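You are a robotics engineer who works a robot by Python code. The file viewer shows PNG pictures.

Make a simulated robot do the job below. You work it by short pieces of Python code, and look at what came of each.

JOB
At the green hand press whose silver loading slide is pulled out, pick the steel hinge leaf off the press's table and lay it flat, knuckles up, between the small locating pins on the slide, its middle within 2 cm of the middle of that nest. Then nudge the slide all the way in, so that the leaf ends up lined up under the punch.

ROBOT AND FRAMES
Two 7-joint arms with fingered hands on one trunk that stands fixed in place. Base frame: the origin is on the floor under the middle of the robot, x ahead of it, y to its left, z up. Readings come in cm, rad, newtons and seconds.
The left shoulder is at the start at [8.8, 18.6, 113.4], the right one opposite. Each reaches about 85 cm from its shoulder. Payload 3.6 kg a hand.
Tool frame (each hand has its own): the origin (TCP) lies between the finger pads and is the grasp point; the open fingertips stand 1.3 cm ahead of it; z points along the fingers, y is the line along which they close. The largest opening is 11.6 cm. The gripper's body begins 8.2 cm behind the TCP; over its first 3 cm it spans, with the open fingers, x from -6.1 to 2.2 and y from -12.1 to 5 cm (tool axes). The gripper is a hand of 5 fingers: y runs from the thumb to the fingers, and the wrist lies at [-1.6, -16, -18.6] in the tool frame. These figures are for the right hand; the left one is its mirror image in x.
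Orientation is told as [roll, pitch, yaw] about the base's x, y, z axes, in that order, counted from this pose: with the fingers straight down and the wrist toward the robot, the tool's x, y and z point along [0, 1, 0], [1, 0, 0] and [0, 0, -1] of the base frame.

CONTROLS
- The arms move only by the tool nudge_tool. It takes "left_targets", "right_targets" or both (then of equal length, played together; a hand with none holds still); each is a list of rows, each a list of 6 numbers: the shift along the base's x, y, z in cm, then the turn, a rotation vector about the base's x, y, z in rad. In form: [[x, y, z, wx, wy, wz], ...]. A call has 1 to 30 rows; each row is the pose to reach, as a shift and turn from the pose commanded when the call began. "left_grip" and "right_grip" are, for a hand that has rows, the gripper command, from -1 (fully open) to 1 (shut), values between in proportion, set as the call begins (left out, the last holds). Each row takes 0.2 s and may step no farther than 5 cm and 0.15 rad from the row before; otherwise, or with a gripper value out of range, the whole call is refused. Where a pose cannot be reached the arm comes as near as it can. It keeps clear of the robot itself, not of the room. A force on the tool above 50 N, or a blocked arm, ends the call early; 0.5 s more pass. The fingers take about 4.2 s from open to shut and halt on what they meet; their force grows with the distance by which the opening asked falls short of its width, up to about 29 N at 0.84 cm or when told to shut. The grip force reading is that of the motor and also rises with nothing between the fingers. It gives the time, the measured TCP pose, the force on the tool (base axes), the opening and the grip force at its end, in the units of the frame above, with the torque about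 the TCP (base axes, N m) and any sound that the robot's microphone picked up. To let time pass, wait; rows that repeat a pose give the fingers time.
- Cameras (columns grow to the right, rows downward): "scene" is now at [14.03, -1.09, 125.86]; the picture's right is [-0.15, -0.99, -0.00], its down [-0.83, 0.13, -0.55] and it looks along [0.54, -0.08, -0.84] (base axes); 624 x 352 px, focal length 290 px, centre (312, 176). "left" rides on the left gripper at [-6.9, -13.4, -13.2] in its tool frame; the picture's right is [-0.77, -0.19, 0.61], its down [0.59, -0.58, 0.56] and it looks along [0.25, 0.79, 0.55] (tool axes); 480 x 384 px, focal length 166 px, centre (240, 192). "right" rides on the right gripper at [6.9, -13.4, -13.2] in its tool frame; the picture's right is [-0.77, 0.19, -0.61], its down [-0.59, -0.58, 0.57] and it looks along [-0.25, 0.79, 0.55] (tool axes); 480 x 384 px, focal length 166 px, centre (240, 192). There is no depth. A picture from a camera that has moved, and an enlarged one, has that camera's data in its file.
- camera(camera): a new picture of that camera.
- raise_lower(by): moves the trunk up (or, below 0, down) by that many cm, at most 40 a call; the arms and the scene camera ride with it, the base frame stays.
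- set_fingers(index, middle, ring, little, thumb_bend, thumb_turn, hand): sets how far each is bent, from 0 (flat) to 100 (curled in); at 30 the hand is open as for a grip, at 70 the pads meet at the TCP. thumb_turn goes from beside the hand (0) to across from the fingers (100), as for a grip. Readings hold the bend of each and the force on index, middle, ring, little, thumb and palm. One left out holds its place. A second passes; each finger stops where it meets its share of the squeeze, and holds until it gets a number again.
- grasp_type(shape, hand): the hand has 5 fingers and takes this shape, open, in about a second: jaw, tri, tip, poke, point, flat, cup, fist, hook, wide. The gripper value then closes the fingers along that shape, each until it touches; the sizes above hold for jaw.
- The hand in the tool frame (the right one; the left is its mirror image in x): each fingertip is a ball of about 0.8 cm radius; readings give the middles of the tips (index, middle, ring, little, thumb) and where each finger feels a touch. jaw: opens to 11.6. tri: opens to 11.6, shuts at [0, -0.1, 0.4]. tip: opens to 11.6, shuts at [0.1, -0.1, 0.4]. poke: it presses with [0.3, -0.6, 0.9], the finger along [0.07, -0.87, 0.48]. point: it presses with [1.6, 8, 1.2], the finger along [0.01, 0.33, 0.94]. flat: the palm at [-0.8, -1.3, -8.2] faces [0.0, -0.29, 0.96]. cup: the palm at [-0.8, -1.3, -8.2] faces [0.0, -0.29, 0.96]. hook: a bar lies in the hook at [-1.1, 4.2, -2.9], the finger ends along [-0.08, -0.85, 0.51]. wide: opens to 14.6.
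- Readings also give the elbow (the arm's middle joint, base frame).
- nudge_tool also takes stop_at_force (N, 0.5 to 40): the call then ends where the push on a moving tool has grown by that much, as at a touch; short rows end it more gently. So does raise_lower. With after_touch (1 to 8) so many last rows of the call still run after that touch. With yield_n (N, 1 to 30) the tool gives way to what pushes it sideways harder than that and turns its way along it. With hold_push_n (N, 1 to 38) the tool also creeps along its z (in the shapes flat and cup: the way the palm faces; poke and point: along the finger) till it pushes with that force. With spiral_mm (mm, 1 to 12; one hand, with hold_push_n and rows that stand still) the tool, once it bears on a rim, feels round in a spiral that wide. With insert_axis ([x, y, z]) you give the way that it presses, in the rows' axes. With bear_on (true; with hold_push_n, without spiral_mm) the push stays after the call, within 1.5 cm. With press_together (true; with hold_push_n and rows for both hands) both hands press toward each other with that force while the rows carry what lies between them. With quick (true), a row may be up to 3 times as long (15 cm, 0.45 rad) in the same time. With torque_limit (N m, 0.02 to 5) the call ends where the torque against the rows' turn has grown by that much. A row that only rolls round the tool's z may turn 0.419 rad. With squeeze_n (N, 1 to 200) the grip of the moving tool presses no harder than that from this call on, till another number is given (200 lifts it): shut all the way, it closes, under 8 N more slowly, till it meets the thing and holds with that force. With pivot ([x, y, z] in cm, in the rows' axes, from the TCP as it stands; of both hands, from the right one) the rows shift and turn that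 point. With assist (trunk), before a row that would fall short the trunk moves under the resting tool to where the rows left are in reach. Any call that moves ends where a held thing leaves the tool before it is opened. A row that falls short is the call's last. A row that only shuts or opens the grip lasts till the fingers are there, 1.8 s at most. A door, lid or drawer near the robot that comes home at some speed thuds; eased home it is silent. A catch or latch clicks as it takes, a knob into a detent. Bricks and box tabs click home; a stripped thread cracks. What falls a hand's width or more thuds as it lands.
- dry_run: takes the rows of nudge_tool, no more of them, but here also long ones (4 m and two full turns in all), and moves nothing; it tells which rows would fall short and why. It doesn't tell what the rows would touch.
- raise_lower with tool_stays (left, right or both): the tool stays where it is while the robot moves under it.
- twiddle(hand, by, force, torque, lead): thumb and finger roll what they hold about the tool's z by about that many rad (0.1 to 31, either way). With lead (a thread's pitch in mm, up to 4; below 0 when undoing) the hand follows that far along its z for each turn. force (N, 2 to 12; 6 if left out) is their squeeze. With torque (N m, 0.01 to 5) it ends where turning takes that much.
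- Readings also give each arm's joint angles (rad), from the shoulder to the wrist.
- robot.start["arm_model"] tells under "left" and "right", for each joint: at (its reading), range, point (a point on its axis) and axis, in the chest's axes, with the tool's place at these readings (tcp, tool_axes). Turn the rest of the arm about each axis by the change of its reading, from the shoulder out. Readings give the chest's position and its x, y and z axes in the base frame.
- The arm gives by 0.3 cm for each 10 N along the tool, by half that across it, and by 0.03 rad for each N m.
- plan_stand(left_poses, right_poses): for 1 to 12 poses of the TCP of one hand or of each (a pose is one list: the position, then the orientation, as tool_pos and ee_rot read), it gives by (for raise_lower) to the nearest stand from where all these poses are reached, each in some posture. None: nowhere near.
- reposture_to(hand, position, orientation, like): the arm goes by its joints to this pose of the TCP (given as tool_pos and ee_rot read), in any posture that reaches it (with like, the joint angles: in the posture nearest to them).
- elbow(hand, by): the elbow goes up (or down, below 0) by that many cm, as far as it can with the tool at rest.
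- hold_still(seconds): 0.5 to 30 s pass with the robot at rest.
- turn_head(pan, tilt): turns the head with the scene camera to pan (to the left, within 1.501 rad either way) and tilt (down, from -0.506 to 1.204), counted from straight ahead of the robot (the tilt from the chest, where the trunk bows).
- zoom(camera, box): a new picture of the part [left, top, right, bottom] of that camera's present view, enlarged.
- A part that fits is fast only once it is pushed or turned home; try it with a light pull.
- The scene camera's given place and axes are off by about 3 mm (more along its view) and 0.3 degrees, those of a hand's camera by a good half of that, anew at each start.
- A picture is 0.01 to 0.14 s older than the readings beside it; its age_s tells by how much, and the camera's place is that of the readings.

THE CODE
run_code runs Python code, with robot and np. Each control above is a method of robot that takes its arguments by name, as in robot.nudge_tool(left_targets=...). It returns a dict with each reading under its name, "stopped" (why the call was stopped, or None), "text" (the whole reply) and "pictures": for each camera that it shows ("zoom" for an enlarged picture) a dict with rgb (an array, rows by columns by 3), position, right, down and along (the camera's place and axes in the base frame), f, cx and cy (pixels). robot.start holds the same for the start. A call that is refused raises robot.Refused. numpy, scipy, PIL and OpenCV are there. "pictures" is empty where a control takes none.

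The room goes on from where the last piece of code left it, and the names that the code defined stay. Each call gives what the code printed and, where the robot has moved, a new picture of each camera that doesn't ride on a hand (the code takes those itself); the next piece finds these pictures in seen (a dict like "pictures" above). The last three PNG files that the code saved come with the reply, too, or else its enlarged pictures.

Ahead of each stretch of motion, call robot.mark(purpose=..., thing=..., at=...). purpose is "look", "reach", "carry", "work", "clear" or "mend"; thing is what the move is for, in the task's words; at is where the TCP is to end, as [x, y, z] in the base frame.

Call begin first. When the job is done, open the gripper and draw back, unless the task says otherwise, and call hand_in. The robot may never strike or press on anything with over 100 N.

Request:
begin()

```text
The code runs in /workdir/runs/start0.
time: 0.0
left_tool_pos: [53.64, 2.83, 111.73]
left_ee_rot: [0.0, -0.001, 0.002]
left_ft_force: [0.2, -0.1, 0.0]
left_torque: [-0.02, -0.03, -0.01]
left_width: 11.6
left_grasp_force: 0.1
left_shape: jaw
left_bend: [30.0, 30.0, 30.0, 30.0, 30.0, 98.0]
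left_finger forces: [0.1, 0.0, 0.0, 0.0, 0.0, 0.0]
left_fingertips: [[-0.85, 6.62, 0.47], [1.03, 6.59, 0.47], [2.83, 6.64, -0.02], [4.45, 6.64, -2.04], [-0.07, -6.7, 0.4]]
left_joint angles: [1.74, 0.887, -0.852, 2.046, 1.082, -1.834, 1.363]
left_elbow: [36.31, 31.39, 120.19]
right_tool_pos: [45.75, -39.27, 96.94]
right_ee_rot: [0.002, 0.002, 0.002]
right_ft_force: [-0.7, -0.7, -0.8]
right_torque: [-0.01, 0.0, 0.01]
right_width: 11.57
right_grasp_force: 0.0
right_shape: jaw
right_bend: [30.0, 30.0, 30.0, 30.0, 30.0, 98.0]
right_finger forces: [0.0, 0.0, 0.0, 0.0, 0.0, 0.0]
right_fingertips: [[0.91, 6.61, 0.44], [-1.0, 6.66, 0.51], [-2.77, 6.62, -0.07], [-4.4, 6.6, -2.06], [0.01, -6.67, 0.45]]
right_joint angles: [-0.482, 1.478, 0.754, 2.194, 1.237, -0.955, 0.545]
right_elbow: [2.69, -50.34, 111.58]
trunk travel left (down, up): [-31.1, 45.2]
chest position: [4.59, 0.02, 111.82]
chest axes: [[0.9886, 0.0004, -0.1503], [-0.0004, 1.0, 0.0003], [0.1503, -0.0002, 0.9886]]
head pan, tilt: [-0.152, 0.993]
at 0 s; pictures: scene
```

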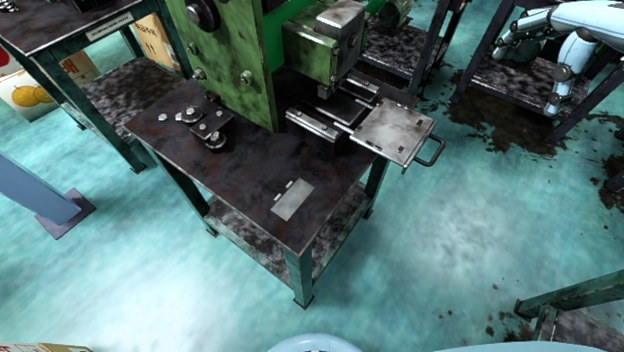

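```python
from PIL import Image
print(robot.start.keys())
p=robot.start['pictures']['scene']
print({k:v for k,v in p.items() if k!='rgb'})
print(robot.start['arm_model'])
Image.fromarray(p['rgb']).resize((1248,704),Image.LANCZOS).save('s0.png')
z1=robot.zoom(camera='scene',box=[255,165,335,235])
z2=robot.zoom(camera='scene',box=[335,85,455,180])
for n,z in (('z1',z1),('z2',z2)):
    q=z['pictures']['zoom']; print({k:v for k,v in q.items() if k!='rgb'}, q['rgb'].shape)
    Image.fromarray(q['rgb']).save(n+'.png')
```

```text
dict_keys(['stopped', 'text', 'time', 'left_tool_pos', 'left_ee_rot', 'left_ft_force', 'left_torque', 'left_width', 'left_grasp_force', 'left_shape', 'left_bend', 'left_finger forces', 'left_fingertips', 'left_joint angles', 'left_elbow', 'right_tool_pos', 'right_ee_rot', 'right_ft_force', 'right_torque', 'right_width', 'right_grasp_force', 'right_shape', 'right_bend', 'right_finger forces', 'right_fingertips', 'right_joint angles', 'right_elbow', 'trunk travel left (down, up)', 'chest position', 'chest axes', 'head pan, tilt', 'pictures', 'arm_model'])
{'position': array([ 14.03,  -1.09, 125.86]), 'right': array([-1.507e-01, -9.886e-01, -2.000e-04]), 'down': array([-0.8282,  0.1264, -0.546 ]), 'along': array([ 0.5398, -0.0821, -0.8378]), 'f': 290.5, 'cx': 312.0, 'cy': 176.0, 'age_s': 0.034}
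{'left': {'at': [1.7394, 0.8861, -0.85242, 2.04483, 1.08228, -1.83504, 1.3631], 'range': [[-1.15192, 2.96706], [-0.40143, 2.56563], [-2.56563, 2.56563], [0.03491, 2.51327], [-2.86234, 2.86234], [-2.00713, 2.00713], [-3.00197, 3.00197]], 'point': [[1.96, 12.49, 0.01], [3.95, 18.6, 2.25], [11.63, 23.16, 5.03], [30.44, 31.43, 12.98], [31.98, 22.91, 17.28], [29.86, 4.42, 23.36], [34.45, 4.42, 20.34]], 'axis': [[0.0001, -0.9554, -0.2953], [-0.1681, -0.2911, 0.9418], [-0.8212, -0.4872, -0.2971], [0.4854, -0.3228, -0.8125], [0.108, 0.9444, -0.3106], [-0.5383, -0.2071, -0.8169], [-0.835, 0.0, 0.5503]], 'slides': [False, False, False, False, False, False, False], 'tcp': [48.48, 2.79, 7.34], 'tool_axes': [[-0.0005, 1.0, -0.0007], [0.9887, 0.0006, 0.1498], [0.1498, -0.0006, -0.9887]]}, 'right': {'at': [-0.48241, 1.47777, 0.75433, 2.19405, 1.23814, -0.95487, 0.54419], 'range': [[-1.15192, 2.96706], [-0.40143, 2.56563], [-2.56563, 2.56563], [0.03491, 2.51327], [-2.86234, 2.86234], [-2.00713, 2.00713], [-3.00197, 3.00197]], 'point': [[1.96, -12.43, 0.01], [1.03, -19.16, 0.23], [-0.63, -28.36, -0.24], [-1.78, -50.37, -0.51], [7.38, -49.1, 2.31], [24.35, -40.81, 7.51], [28.94, -40.81, 4.48]], 'axis': [[-0.0001, -0.9553, 0.2958], [-0.886, 0.1372, 0.4429], [-0.1777, -0.9828, -0.051], [-0.2947, 0.0037, 0.9556], [0.8661, 0.4236, 0.2654], [0.2854, -0.855, 0.4331], [0.8353, 0.0003, -0.5498]], 'slides': [False, False, False, False, False, False, False], 'tcp': [42.97, -39.18, -8.51], 'tool_axes': [[-0.0008, 1.0, -0.0007], [0.9886, 0.0009, 0.1504], [0.1504, -0.0006, -0.9886]]}}
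{'position': array([ 14.03,  -1.09, 125.86]), 'right': array([-1.507e-01, -9.886e-01, -2.000e-04]), 'down': array([-0.8282,  0.1264, -0.546 ]), 'along': array([ 0.5398, -0.0821, -0.8378]), 'f': 1460.7, 'cx': 397.5, 'cy': 55.3, 'age_s': 0.034} (352, 624, 3)
{'position': array([ 14.03,  -1.09, 125.86]), 'right': array([-1.507e-01, -9.886e-01, -2.000e-04]), 'down': array([-0.8282,  0.1264, -0.546 ]), 'along': array([ 0.5398, -0.0821, -0.8378]), 'f': 1076.3, 'cx': 4.5, 'cy': 337.2, 'age_s': 0.034} (352, 624, 3)
at 0 s; pictures: s0.png, z1.png, z2.png
```

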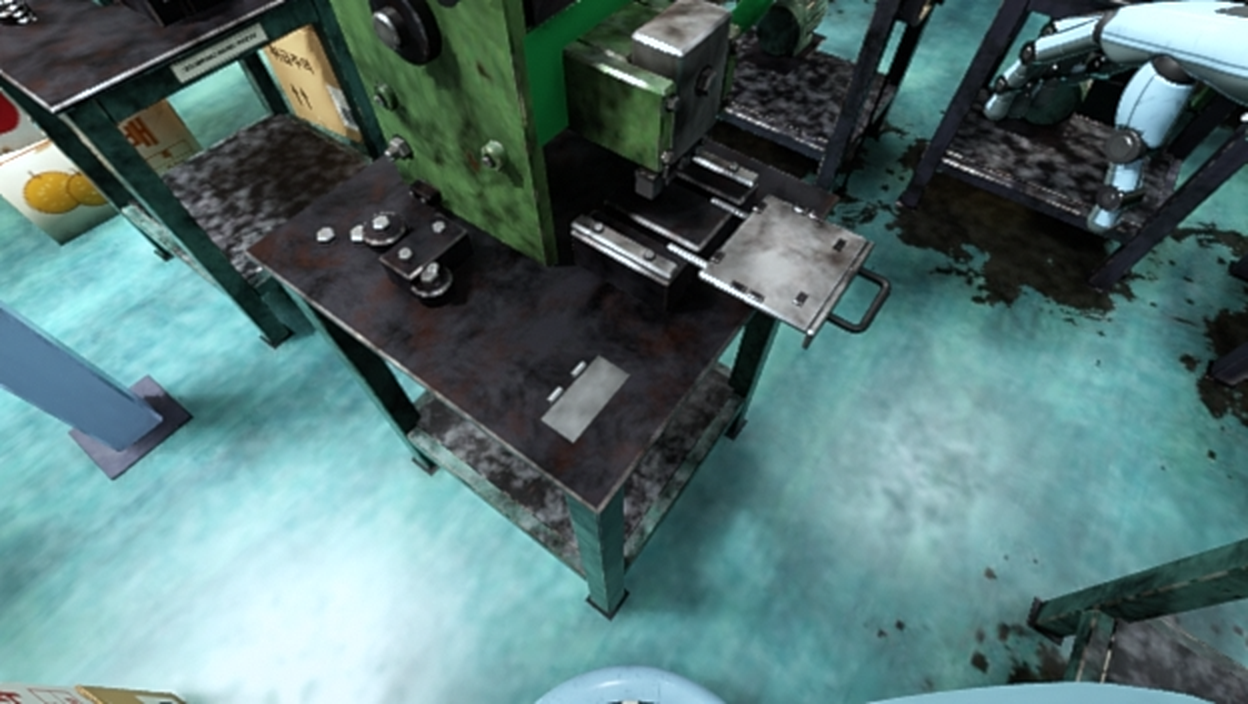

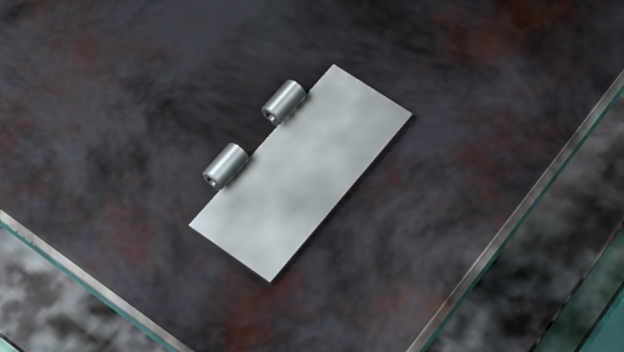

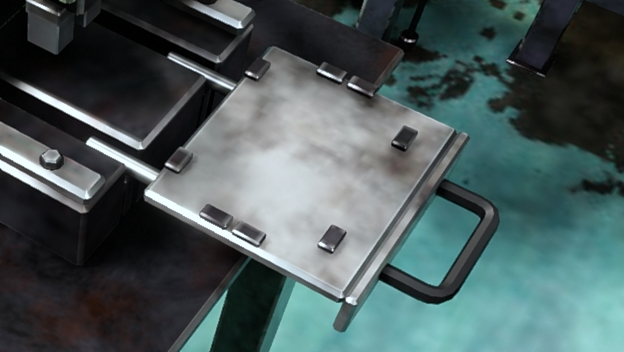

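```python
def cam(c):
    r=robot.camera(camera=c); return r['pictures'][c]
def zoom(c,box):
    return robot.zoom(camera=c,box=box)['pictures']['zoom']
def save(p,n,s=1):
    im=Image.fromarray(p['rgb'])
    if s!=1: im=im.resize((int(im.width*s),int(im.height*s)),Image.LANCZOS)
    im.save(n+'.png')
def meta(p): return {k:v for k,v in p.items() if k!='rgb'}
L0=cam('left');R0=cam('right')
save(L0,'L0',2);save(R0,'R0',2)
print(meta(L0),meta(R0))
Z1=z1['pictures']['zoom'];Z2=z2['pictures']['zoom'];S0=p
```

```text
{'position': array([ 40.26,  -4.25, 124.99]), 'right': array([-0.187 , -0.7698, -0.6103]), 'down': array([-0.5791,  0.5882, -0.5644]), 'along': array([ 0.7935,  0.2479, -0.5557]), 'f': 165.7, 'cx': 240.0, 'cy': 192.0, 'age_s': 0.05} {'position': array([ 32.35, -32.45, 110.07]), 'right': array([ 0.1884, -0.7693,  0.6105]), 'down': array([-0.5754, -0.5903, -0.5661]), 'along': array([ 0.7958, -0.2447, -0.5538]), 'f': 165.7, 'cx': 240.0, 'cy': 192.0, 'age_s': 0.04}
at 0 s; pictures: L0.png, R0.png
```

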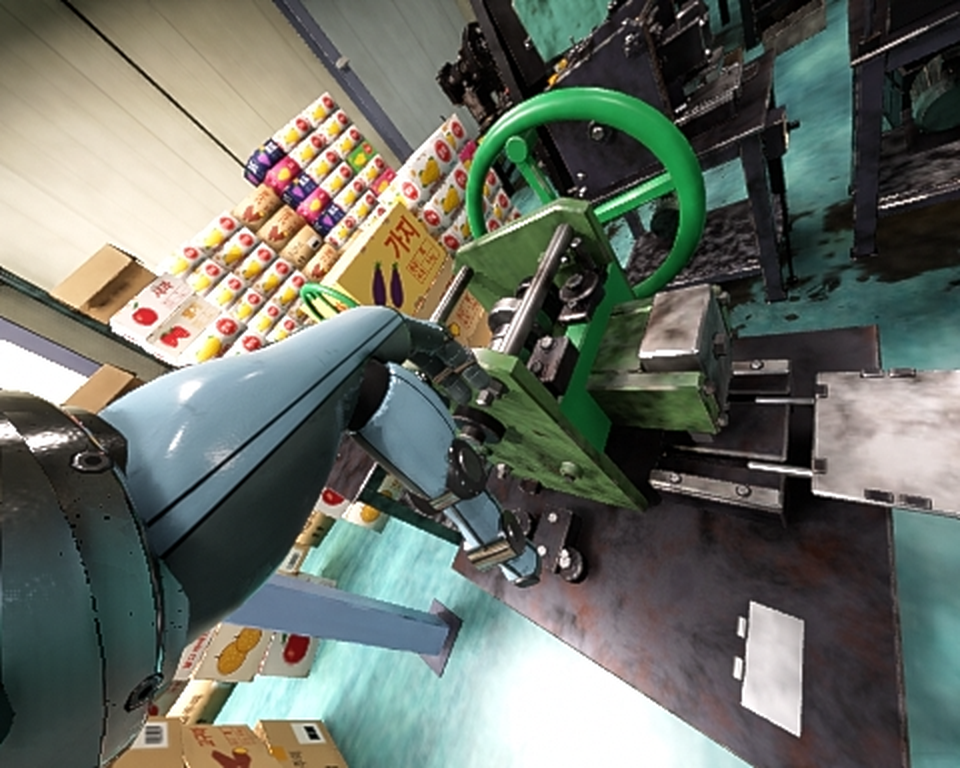

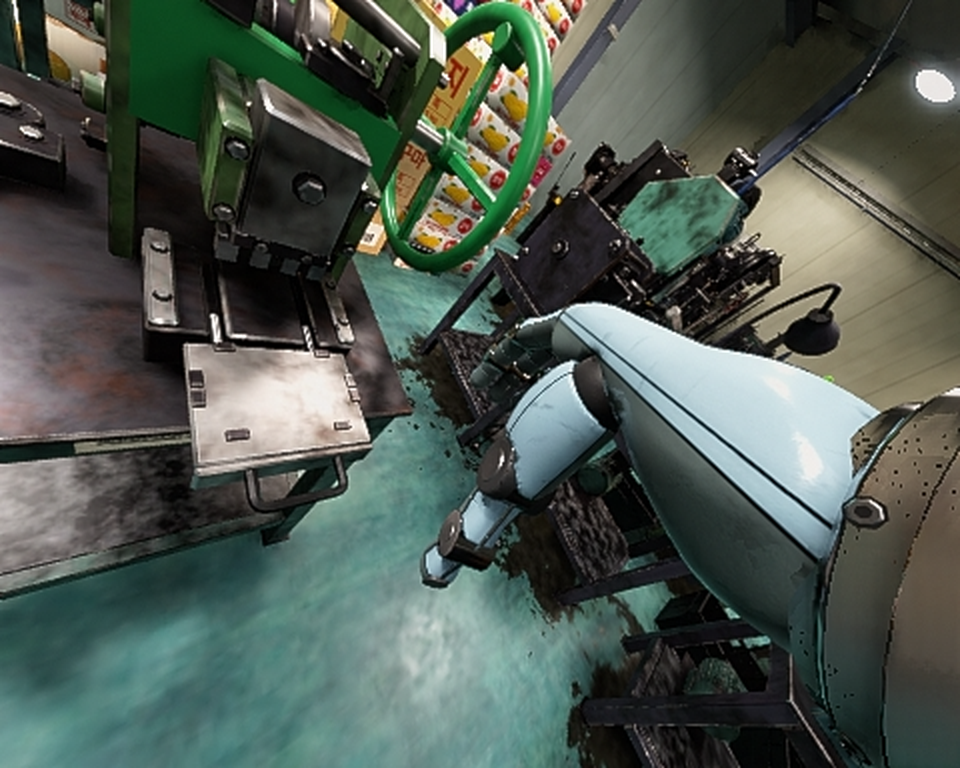

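```python
ZL1=zoom('left',[340,290,440,380]); ZL2=zoom('left',[380,175,480,265]); ZR1=zoom('right',[75,155,200,265])
save(ZL1,'ZL1',2);save(ZL2,'ZL2',2);save(ZR1,'ZR1',2)
for z in (ZL1,ZL2,ZR1): print(meta(z),z['rgb'].shape)
```

```text
{'position': array([ 40.26,  -4.25, 124.99]), 'right': array([-0.187 , -0.7698, -0.6103]), 'down': array([-0.5791,  0.5882, -0.5644]), 'along': array([ 0.7935,  0.2479, -0.5557]), 'f': 706.9, 'cx': -400.0, 'cy': -418.1, 'age_s': 0.05} (384, 480, 3)
{'position': array([ 40.26,  -4.25, 124.99]), 'right': array([-0.187 , -0.7698, -0.6103]), 'down': array([-0.5791,  0.5882, -0.5644]), 'along': array([ 0.7935,  0.2479, -0.5557]), 'f': 706.9, 'cx': -544.0, 'cy': 72.5, 'age_s': 0.05} (384, 480, 3)
{'position': array([ 32.35, -32.45, 110.07]), 'right': array([ 0.1884, -0.7693,  0.6105]), 'down': array([-0.5754, -0.5903, -0.5661]), 'along': array([ 0.7958, -0.2447, -0.5538]), 'f': 578.4, 'cx': 597.8, 'cy': 129.2, 'age_s': 0.04} (384, 480, 3)
at 0 s; pictures: ZL1.png, ZL2.png, ZR1.png
```

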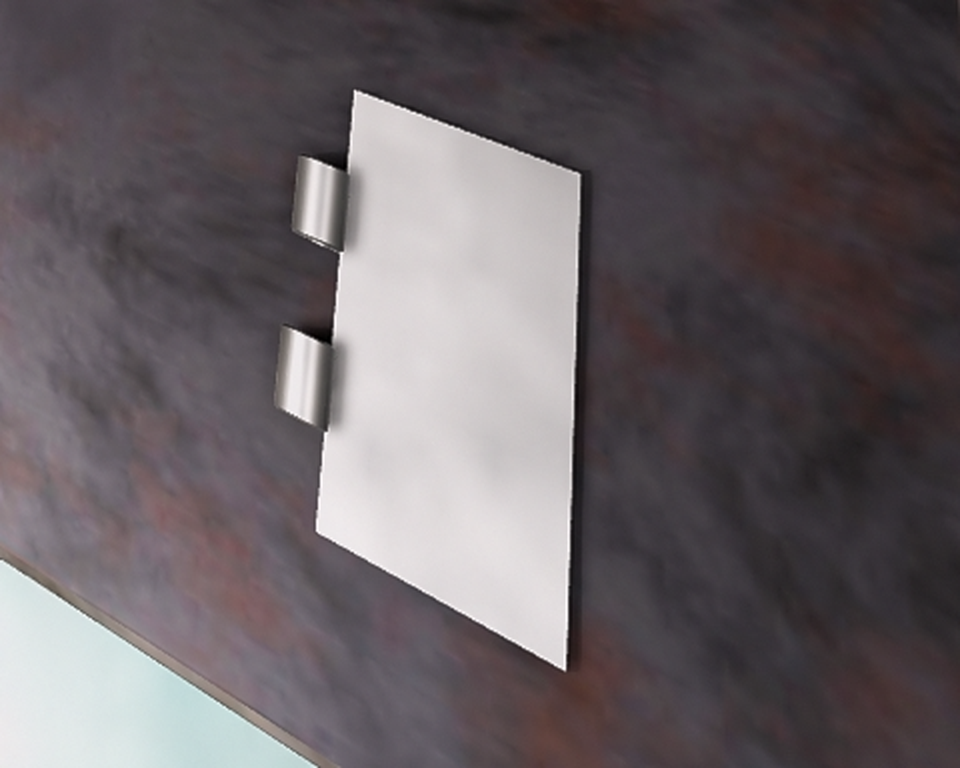

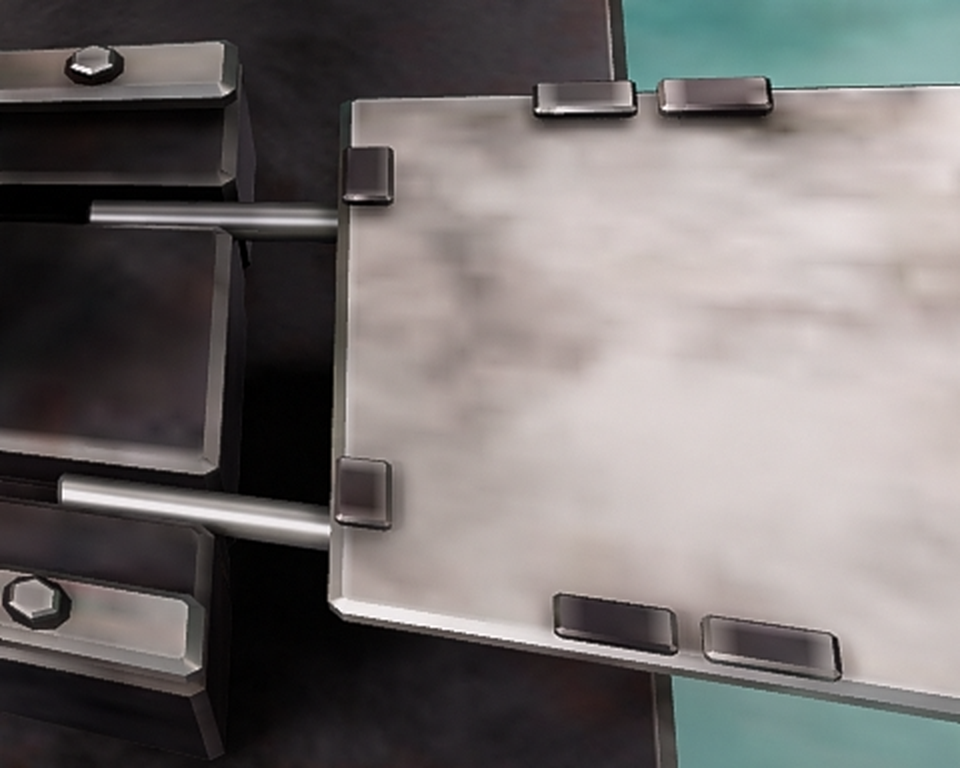

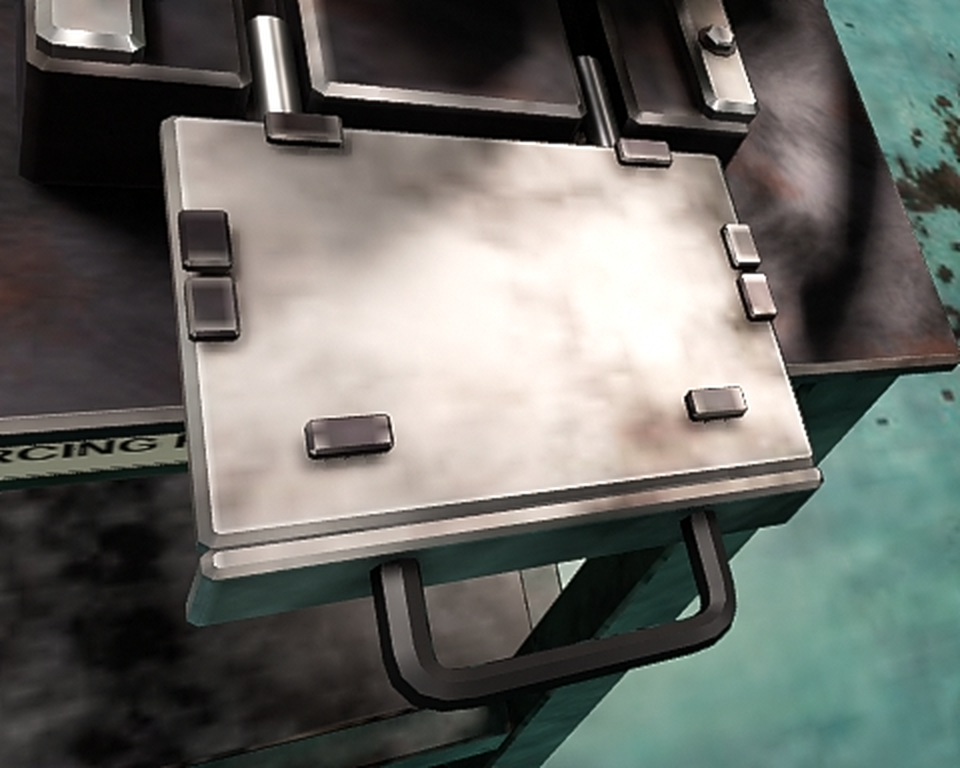

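```python
np.set_printoptions(precision=2,suppress=True)
def ray(p,u,v):
    d=p['along']+p['right']*(u-p['cx'])/p['f']+p['down']*(v-p['cy'])/p['f']
    return np.array(p['position'],float),d/np.linalg.norm(d)
def tri(*obs):
    A=np.zeros((3,3));b=np.zeros(3);rs=[]
    for p,u,v in obs:
        o,d=ray(p,u,v);M=np.eye(3)-np.outer(d,d);A+=M;b+=M@o;rs.append((o,M))
    x=np.linalg.solve(A,b)
    return x,np.array([np.linalg.norm(M@(x-o)) for o,M in rs])
def onz(p,u,v,z):
    o,d=ray(p,u,v);return o+d*(z-o[2])/d[2]
def proj(p,x):
    d=np.array(x)-p['position'];w=d@p['along']
    return np.array([p['cx']+p['f']*(d@p['right'])/w,p['cy']+p['f']*(d@p['down'])/w])
leafobs=[((334,64.5),(355,90)),((412.5,113.5),(581,174)),((270.5,282),(566,670)),((189,225),(316,530))]
LC=[]
for a,b in leafobs:
    x,e=tri((Z1,*a),(ZL1,b[0]/2,b[1]/2));print(x,e);LC.append(x)
LC=np.array(LC)
print([np.linalg.norm(LC[i]-LC[(i+1)%4]) for i in range(4)])
pins=[((257,67),(368,174),(644,151)),((178,158),(363,492),(304,127)),((215,214),(615,622),(205,238)),((248,232),(771,646),(212,305)),((331,71),(584,96),(741,244)),((362,84),(714,93),(757,294)),((404,136),None,(716,401)),((332,237),None,(350,434))]
P=[]
for a,b,c in pins:
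    obs=[(Z2,*a),(ZR1,c[0]/2,c[1]/2)]
    if b: obs.append((ZL2,b[0]/2,b[1]/2))
    x,e=tri(*obs);print(x,e);P.append(x)
P=np.array(P)
print('corners')
for a,b,c in [((273,47),(355,101),(719,157)),((147,191),(343,598),(176,119)),((343,293),None,(215,533)),((455,130),None,(810,457))]:
    obs=[(Z2,*a),(ZR1,c[0]/2,c[1]/2)]
    if b: obs.append((ZL2,b[0]/2,b[1]/2))
    print(*tri(*obs))
```

```text
[50.55 -3.88 69.05] [0.2 0.2]
[47.36 -7.05 69.13] [0.21 0.21]
[40.15  0.15 69.01] [0.21 0.21]
[43.34  3.35 69.  ] [0.21 0.21]
[np.float64(4.5008852354547955), np.float64(10.189530472944107), np.float64(4.514177994745702), np.float64(10.207966701650491)]
[ 63.59 -25.22  77.37] [0.24 0.09 0.23]
[ 56.74 -18.36  77.29] [0.23 0.09 0.26]
[ 52.16 -19.48  77.25] [0.23 0.08 0.27]
[ 50.63 -21.01  77.25] [0.25 0.11 0.27]
[ 62.55 -29.83  77.38] [0.25 0.1  0.25]
[ 61.02 -31.35  77.43] [0.22 0.08 0.23]
[ 56.49 -32.42  77.14] [0.13 0.13]
[ 49.57 -25.56  77.07] [0.11 0.11]
corners
[ 65.88 -27.07  76.87] [0.3  0.17 0.21]
[ 55.04 -16.15  76.71] [0.31 0.13 0.33]
[ 46.01 -25.11  76.65] [0.18 0.18]
[ 56.83 -35.96  76.81] [0.17 0.17]
at 0 s; pictures: none, as the robot has not moved
```

```python
Z3=zoom('scene',[268,178,318,224]); save(Z3,'Z3',2)
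ZL3=zoom('left',[355,300,405,372]); save(ZL3,'ZL3',2)
ZR2=zoom('right',[60,80,200,200]); save(ZR2,'ZR2',2)
print(meta(Z3),meta(ZL3))
```

```text
{'position': array([ 14.03,  -1.09, 125.86]), 'right': array([-0.15, -0.99, -0.  ]), 'down': array([-0.83,  0.13, -0.55]), 'along': array([ 0.54, -0.08, -0.84]), 'f': 2222.8, 'cx': 457.4, 'cy': -15.3, 'age_s': 0.034} {'position': array([ 40.26,  -4.25, 124.99]), 'right': array([-0.19, -0.77, -0.61]), 'down': array([-0.58,  0.59, -0.56]), 'along': array([ 0.79,  0.25, -0.56]), 'f': 883.7, 'cx': -506.7, 'cy': -576.0, 'age_s': 0.05}
at 0 s; pictures: Z3.png, ZL3.png, ZR2.png
```

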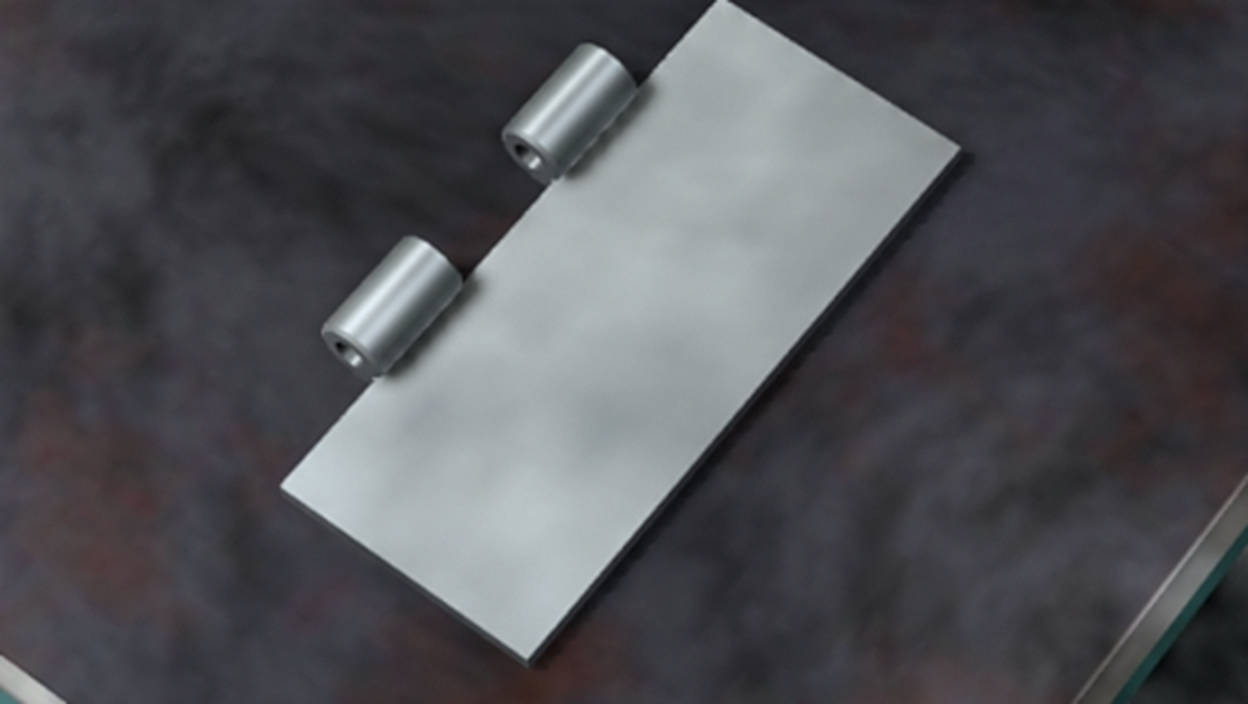

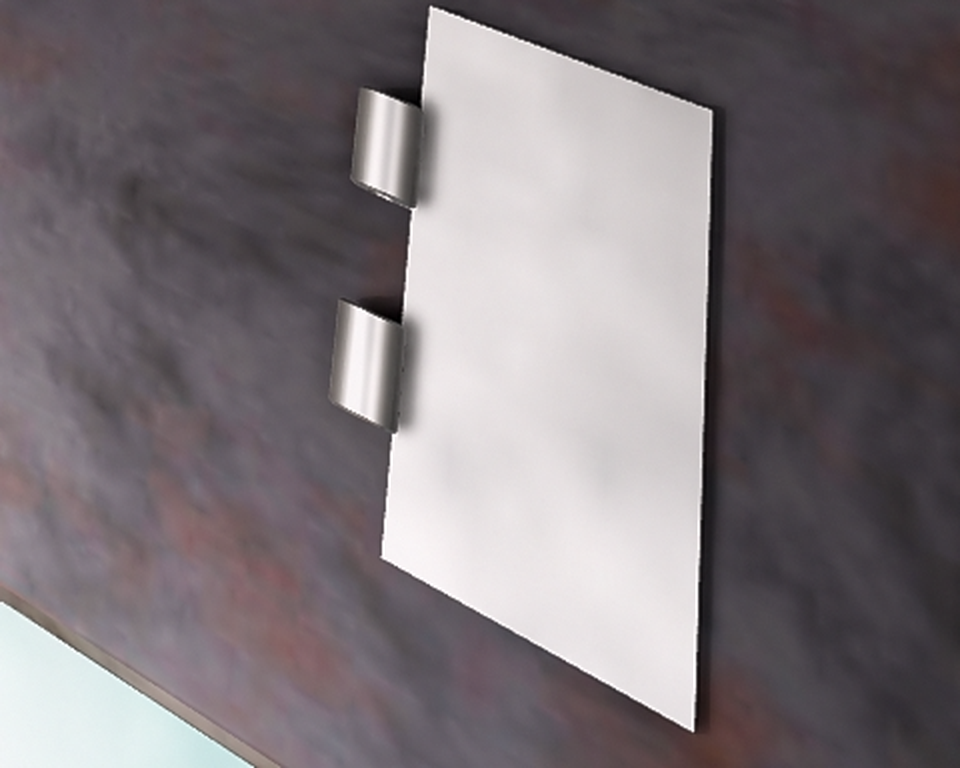

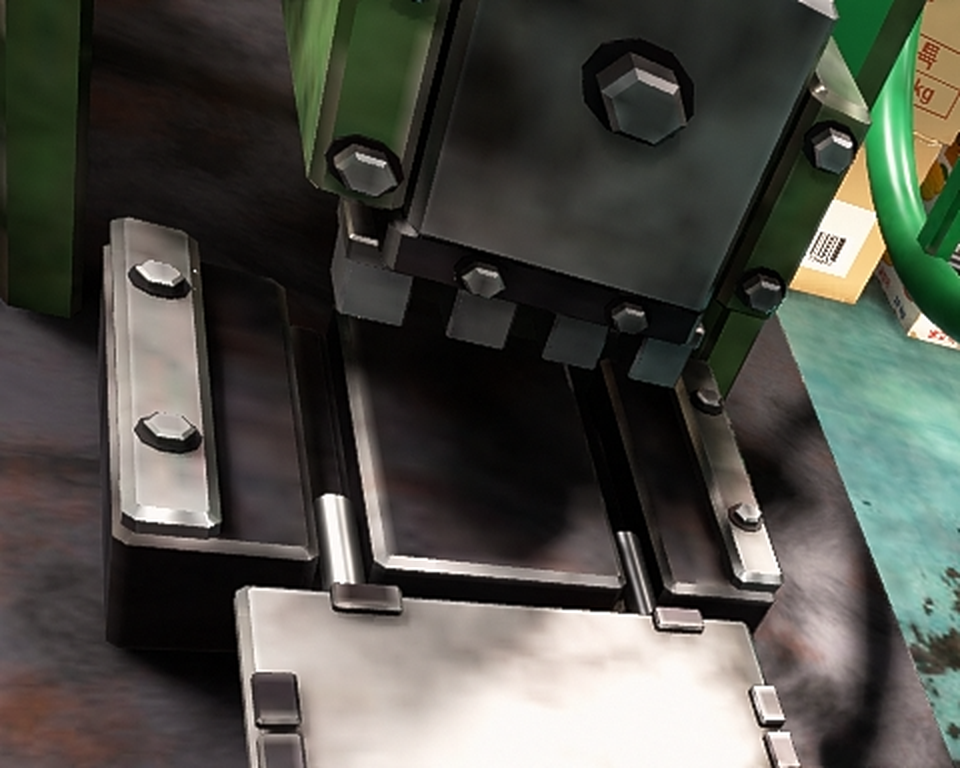

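```python
A=np.array([1,1,0])/2**.5;B=np.array([-1,1,0])/2**.5;Zv=np.array([0,0,1.])
def ab(x): return np.array([x@A,x@B,x[2]])
def xyz(a,b,z): return a*A+b*B+z*Zv
print('leaf',[ab(x) for x in LC]); print('pins',[ab(x) for x in P], ab(P.mean(0)))
# thickness
t=onz(Z3,528/2,659/2,69.03); print(ab(t))
for dz in (0.2,0.3,0.4): print(dz,proj(Z3,t-[0,0,dz])*2)
# knuckle end centres
for a,b in [((528,157),(381,194)),((348,353),(362,417))]:
    x,e=tri((Z3,a[0]/2,a[1]/2),(ZL3,b[0]/2,b[1]/2));print('kn',ab(x),e)
for uv in [(360,90),(422,110),(352,180),(415,208),(340,298),(403,324),(330,398),(396,432)]:
    print(uv,ab(onz(ZL3,uv[0]/2,uv[1]/2,69.3)))
for uv in [(430,7),(712,110),(694,731),(381,557)]:
    print('c',uv,ab(onz(ZL3,uv[0]/2,uv[1]/2,69.03)))
def T(*o):
    x,e=tri(*o);return ab(x),e
print('table corner far',T((S0,838/2,198/2),(L0,877/2,325/2),(R0,412/2,410/2)))
print('ram top front-left',T((S0,677/2,55/2),(L0,697/2,358/2),(R0,272/2,108/2)))
print('frame foot',T((S0,548/2,265/2),(L0,643/2,511/2),(R0,112/2,253/2)))
print('handle L root',T((Z2,383,275),(ZR1,397/2,563/2)))
print('handle R root',T((Z2,442,186),(ZR1,700/2,513/2)))
print('handle L corner',T((Z2,437,293),(ZR1,425/2,685/2)))
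print('handle R corner',T((Z2,491,213),(ZR1,719/2,622/2)))
print('table near corner',ab(onz(S0,598/2,510/2,68.75)))
print('table left corner',ab(onz(S0,248/2,252/2,68.75)))
print('rail bolts',T((Z2,52,157),(ZL2,35/2,598/2),(ZR2,168/2,427/2)))
print('rail ends', ab(onz(ZR2,150/2,222/2,76.7)),ab(onz(ZR2,170/2,520/2,76.7)))
print('punch',T((Z2,58,56),(ZR2,337/2,313/2)))
print('lip bottom',T((Z2,341,331),(ZR1,192/2,624/2)))
print('lip top',T((Z2,352,300),(ZR1,208/2,567/2)))
print('bolster top corner',T((Z2,140,143),(ZL2,207/2,460/2),(ZR1,328/2,82/2)))
```

```text
leaf [array([ 33.  , -38.49,  69.05]), array([ 28.5 , -38.47,  69.13]), array([ 28.5 , -28.28,  69.01]), array([ 33.01, -28.28,  69.  ])]
pins [array([ 27.13, -62.8 ,  77.37]), array([ 27.14, -53.11,  77.29]), array([ 23.11, -50.66,  77.25]), array([ 20.95, -50.66,  77.25]), array([ 23.14, -65.32,  77.38]), array([ 20.98, -65.32,  77.43]), array([ 17.02, -62.86,  77.14]), array([ 16.98, -53.12,  77.07])] [ 22.06 -57.98  77.27]
[ 28.66 -28.16  69.03]
0.2 [528.95 664.98]
0.3 [529.47 667.96]
0.4 [530.   670.94]
kn [ 33.51 -34.48  69.23] [0.2 0.2]
kn [ 33.48 -30.38  69.3 ] [0.22 0.22]
(360, 90) [ 33.86 -36.39  69.3 ]
(422, 110) [ 32.8  -36.49  69.3 ]
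(352, 180) [ 33.84 -34.62  69.3 ]
(415, 208) [ 32.77 -34.62  69.3 ]
(340, 298) [ 33.84 -32.38  69.3 ]
(403, 324) [ 32.79 -32.46  69.3 ]
(330, 398) [ 33.84 -30.56  69.3 ]
(396, 432) [ 32.75 -30.56  69.3 ]
c (430, 7) [ 32.85 -38.59  69.03]
c (712, 110) [ 28.36 -38.63  69.03]
c (694, 731) [ 28.34 -28.41  69.03]
c (381, 557) [ 32.85 -28.39  69.03]
table corner far (array([ 22.07, -78.4 ,  70.35]), array([0.47, 0.27, 0.3 ]))
ram top front-left (array([ 34.49, -53.33,  97.7 ]), array([0.27, 0.3 , 0.44]))
frame foot (array([ 46.31, -45.11,  70.09]), array([0.21, 0.3 , 0.12]))
handle L root (array([ 13.74, -54.04,  75.28]), array([0.31, 0.31]))
handle R root (array([ 13.7 , -61.99,  75.76]), array([0.27, 0.27]))
handle L corner (array([ 10.47, -54.31,  75.51]), array([0.08, 0.08]))
handle R corner (array([ 10.36, -61.94,  75.42]), array([0.15, 0.15]))
table near corner [ 22.16 -23.99  68.75]
table left corner [ 80.6  -23.94  68.75]
rail bolts (array([ 33.37, -48.68,  77.3 ]), array([0.26, 0.3 , 0.12]))
rail ends [ 44.23 -48.48  76.7 ] [ 30.16 -48.61  76.7 ]
punch (array([ 35.89, -52.42,  81.11]), array([0.15, 0.15]))
lip bottom (array([ 13.9 , -50.17,  73.53]), array([0.08, 0.08]))
lip top (array([ 14.08, -50.17,  76.53]), array([0.09, 0.09]))
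bolster top corner (array([ 30.29, -54.19,  75.76]), array([0.3 , 0.29, 0.12]))
at 0 s; pictures: none, as the robot has not moved
```

```python
from scipy.spatial.transform import Rotation as Rot
R0m=np.array([[0,1,0],[1,0,0],[0,0,-1.]]).T
def Rof(rpy): return Rot.from_euler('xyz',rpy).as_matrix()@R0m
def rpy(R): return Rot.from_matrix(R@R0m.T).as_euler('xyz')
def Rt(tilt,yaw=np.pi/4,roll=0):  # tilt>0: finger side lower
    return Rot.from_rotvec(A*roll).as_matrix()@Rot.from_rotvec(B*tilt).as_matrix()@Rof([0,0,yaw])
st=robot.start
def pose(r): return np.array(r['right_tool_pos'],float),Rof(r['right_ee_rot'])
def row(p0,Ra,p,R): return list(p-p0)+list(Rot.from_matrix(R@Ra.T).as_rotvec())
p0,Ra=pose(st)
way=[(xyz(33.4,-31.45,75),Rt(0.05)),(xyz(33.4,-31.45,70.1),Rt(0.05)),(xyz(31,-36,82),Rt(0.05)),(xyz(24.6,-56,81),Rt(0.05)),(xyz(24.6,-56,78),Rt(0.05)),(xyz(2,-59.6,82),Rt(-0.2)),(xyz(0,-59.6,74),Rt(-0.3)),(xyz(17,-59.6,74),Rt(-0.3))]
print(robot.dry_run(right_targets=[row(p0,Ra,*w) for w in way])['text'])
save(zoom('scene',[480,0,600,125]),'f1',2)
save(zoom('right',[200,140,320,300]),'f2',2)
print(ab(onz(S0,215,143,71)))
```

```text
every row is in reach
right fingertips at the last pose, as now bent (base frame): [[58.1, -24.9, 75.5], [59.4, -26.2, 75.5], [60.6, -27.6, 76.0], [61.3, -29.1, 77.9], [49.7, -34.5, 71.6]]
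[ 55.05 -33.22  71.  ]
at 0 s; pictures: scene, f1.png, f2.png
```

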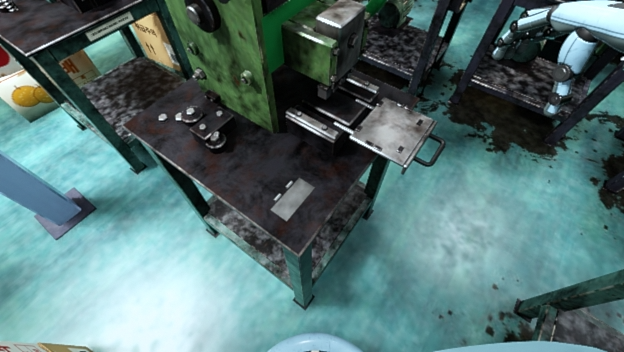

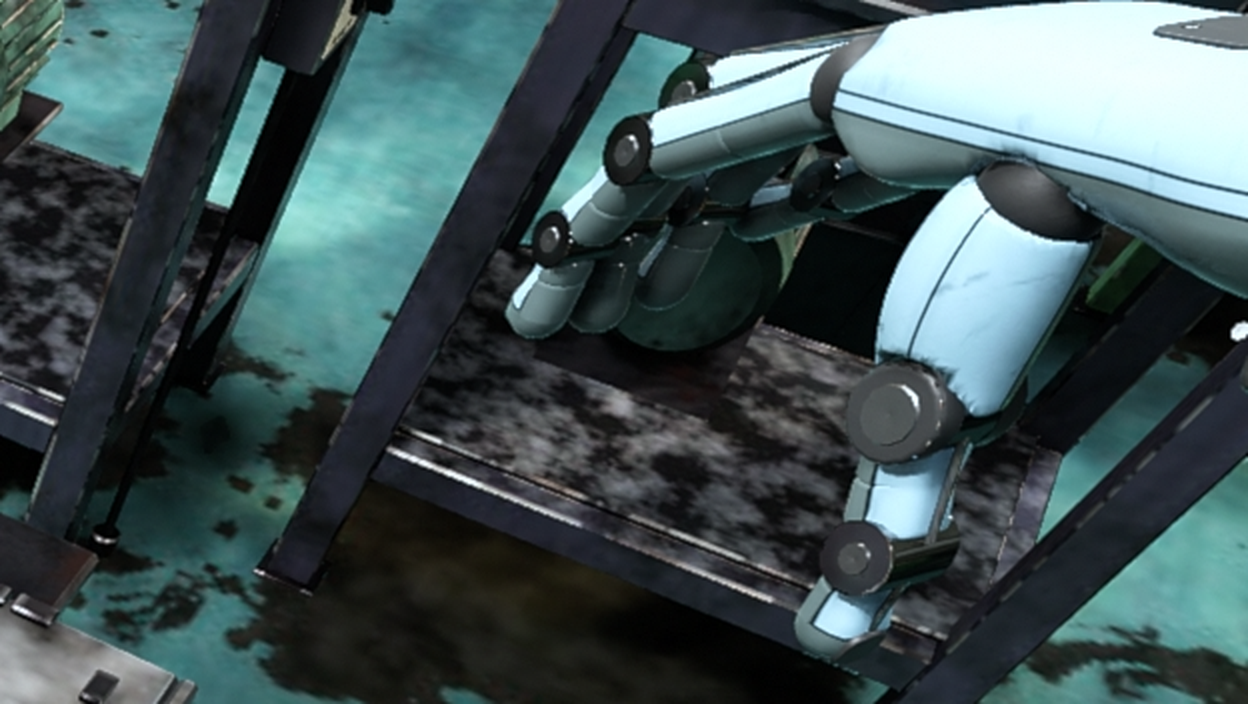

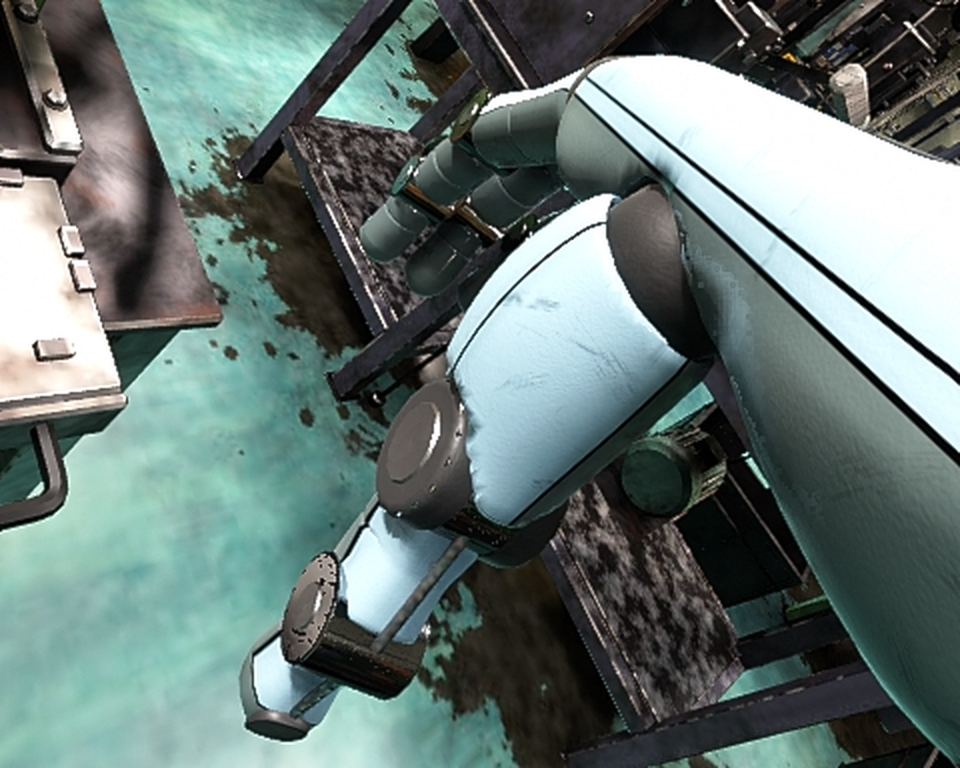

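```python
def show(r):
    global st
    st=r
    p,R=pose(r)
    print('stopped',r['stopped'],'t',r['time'])
    print('tcp ab',ab(p),'xyz',p,'rot',r['right_ee_rot'])
    print('F ab',ab(np.array(r['right_ft_force'])),'tq',r['right_torque'],'w',r['right_width'],'gf',r['right_grasp_force'],'ff',r['right_finger forces'],'bend',r['right_bend'])
    print('tips tool',r['right_fingertips'])
    print('tips ab',[list(np.round(ab(p+R@np.array(t)),2).tolist()) for t in r['right_fingertips']])
    print('elbow',r['right_elbow'],'q',r['right_joint angles'])
    for k in r:
        if k not in robot.start: print(k,r[k])
def ease(n):
    t=np.arange(1,n+1)/n; return 3*t**2-2*t**3
def path(ctrl,R,n):
    "Bezier from the present pose through control points ctrl (last = goal)"
    p0,Ra=pose(st); rv=Rot.from_matrix(R@Ra.T).as_rotvec(); rows=[]
    for s in ease(n):
        q=[p0]+[np.array(c,float) for c in ctrl]
        while len(q)>1: q=[(1-s)*q[i]+s*q[i+1] for i in range(len(q)-1)]
        rows.append([float(v) for v in list(q[0]-p0)+list(rv*s)])
    return rows
def gripfor(w): return float(1-2*w/11.6)
goal=xyz(33.4,-31.45,73.5)
robot.mark(purpose='reach',thing='steel hinge leaf',at=goal.tolist())
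show(robot.grasp_type(shape='tri',hand='right'))
show(robot.nudge_tool(right_targets=path([xyz(28,-33,86),goal],Rt(0.05),17),right_grip=gripfor(3.0)))
R1=cam('right');save(R1,'R1',2)
Z4=zoom('scene',[245,155,335,230]);save(Z4,'Z4',2)
ZL4=zoom('left',[330,290,430,380]);save(ZL4,'ZL4',2)
```

```text
stopped None t 0.9
tcp ab [  4.55 -60.11  96.94] xyz [ 45.72 -39.29  96.94] rot [0.002, 0.002, 0.001]
F ab [-0.07 -0.35  0.  ] tq [0.03, -0.02, 0.0] w 10.66 gf 0.0 ff [0.0, 0.0, 0.0, 0.0, 0.1, 0.1] bend [30.0, 30.0, 92.0, 92.0, 36.0, 98.0]
tips tool [[1.05, 6.64, 0.5], [-1.0, 6.66, 0.51], [-2.68, -2.46, -4.67], [-3.85, -2.82, -5.22], [0.01, -6.67, 0.45]]
tips ab [[9.99, -64.06, 96.43], [8.55, -65.52, 96.41], [0.91, -60.28, 101.61], [-0.17, -60.86, 102.16], [-0.17, -55.39, 96.5]]
elbow [2.69, -50.34, 111.58] q [-0.482, 1.478, 0.754, 2.194, 1.237, -0.955, 0.545]
stopped None t 3.4
tcp ab [ 24.66 -38.26  84.39] xyz [44.49 -9.62 84.39] rot [-0.006, 0.026, 0.426]
F ab [-0.28 -0.57 -0.1 ] tq [-0.01, 0.0, 0.0] w 2.85 gf 0.1 ff [0.0, 0.0, 0.0, 0.0, 0.0, 0.0] bend [60.0, 60.0, 94.0, 96.0, 60.0, 100.0]
tips tool [[1.0, 2.24, 0.45], [-1.04, 2.32, 0.42], [-2.52, -2.59, -5.16], [-3.68, -2.89, -5.95], [0.03, -2.24, 0.48]]
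tips ab [[27.09, -38.11, 83.88], [26.45, -40.05, 83.92], [21.48, -39.73, 89.63], [20.82, -40.71, 90.44], [22.56, -37.44, 83.97]]
elbow [27.33, -38.35, 123.11] q [-1.152, 2.56, 0.911, 2.381, 0.236, -0.792, 1.923]
right hand out of reach, approached as far as the arm can row 9 (row 9: joint 1, 2 at its end (1 is at the shoulder); short by 0.4 cm and 0.0 rad)
right joints allow a turn about the tool's z of [0.0, -0.873]
at 3 s; pictures: scene, R1.png, Z4.png, ZL4.png
```

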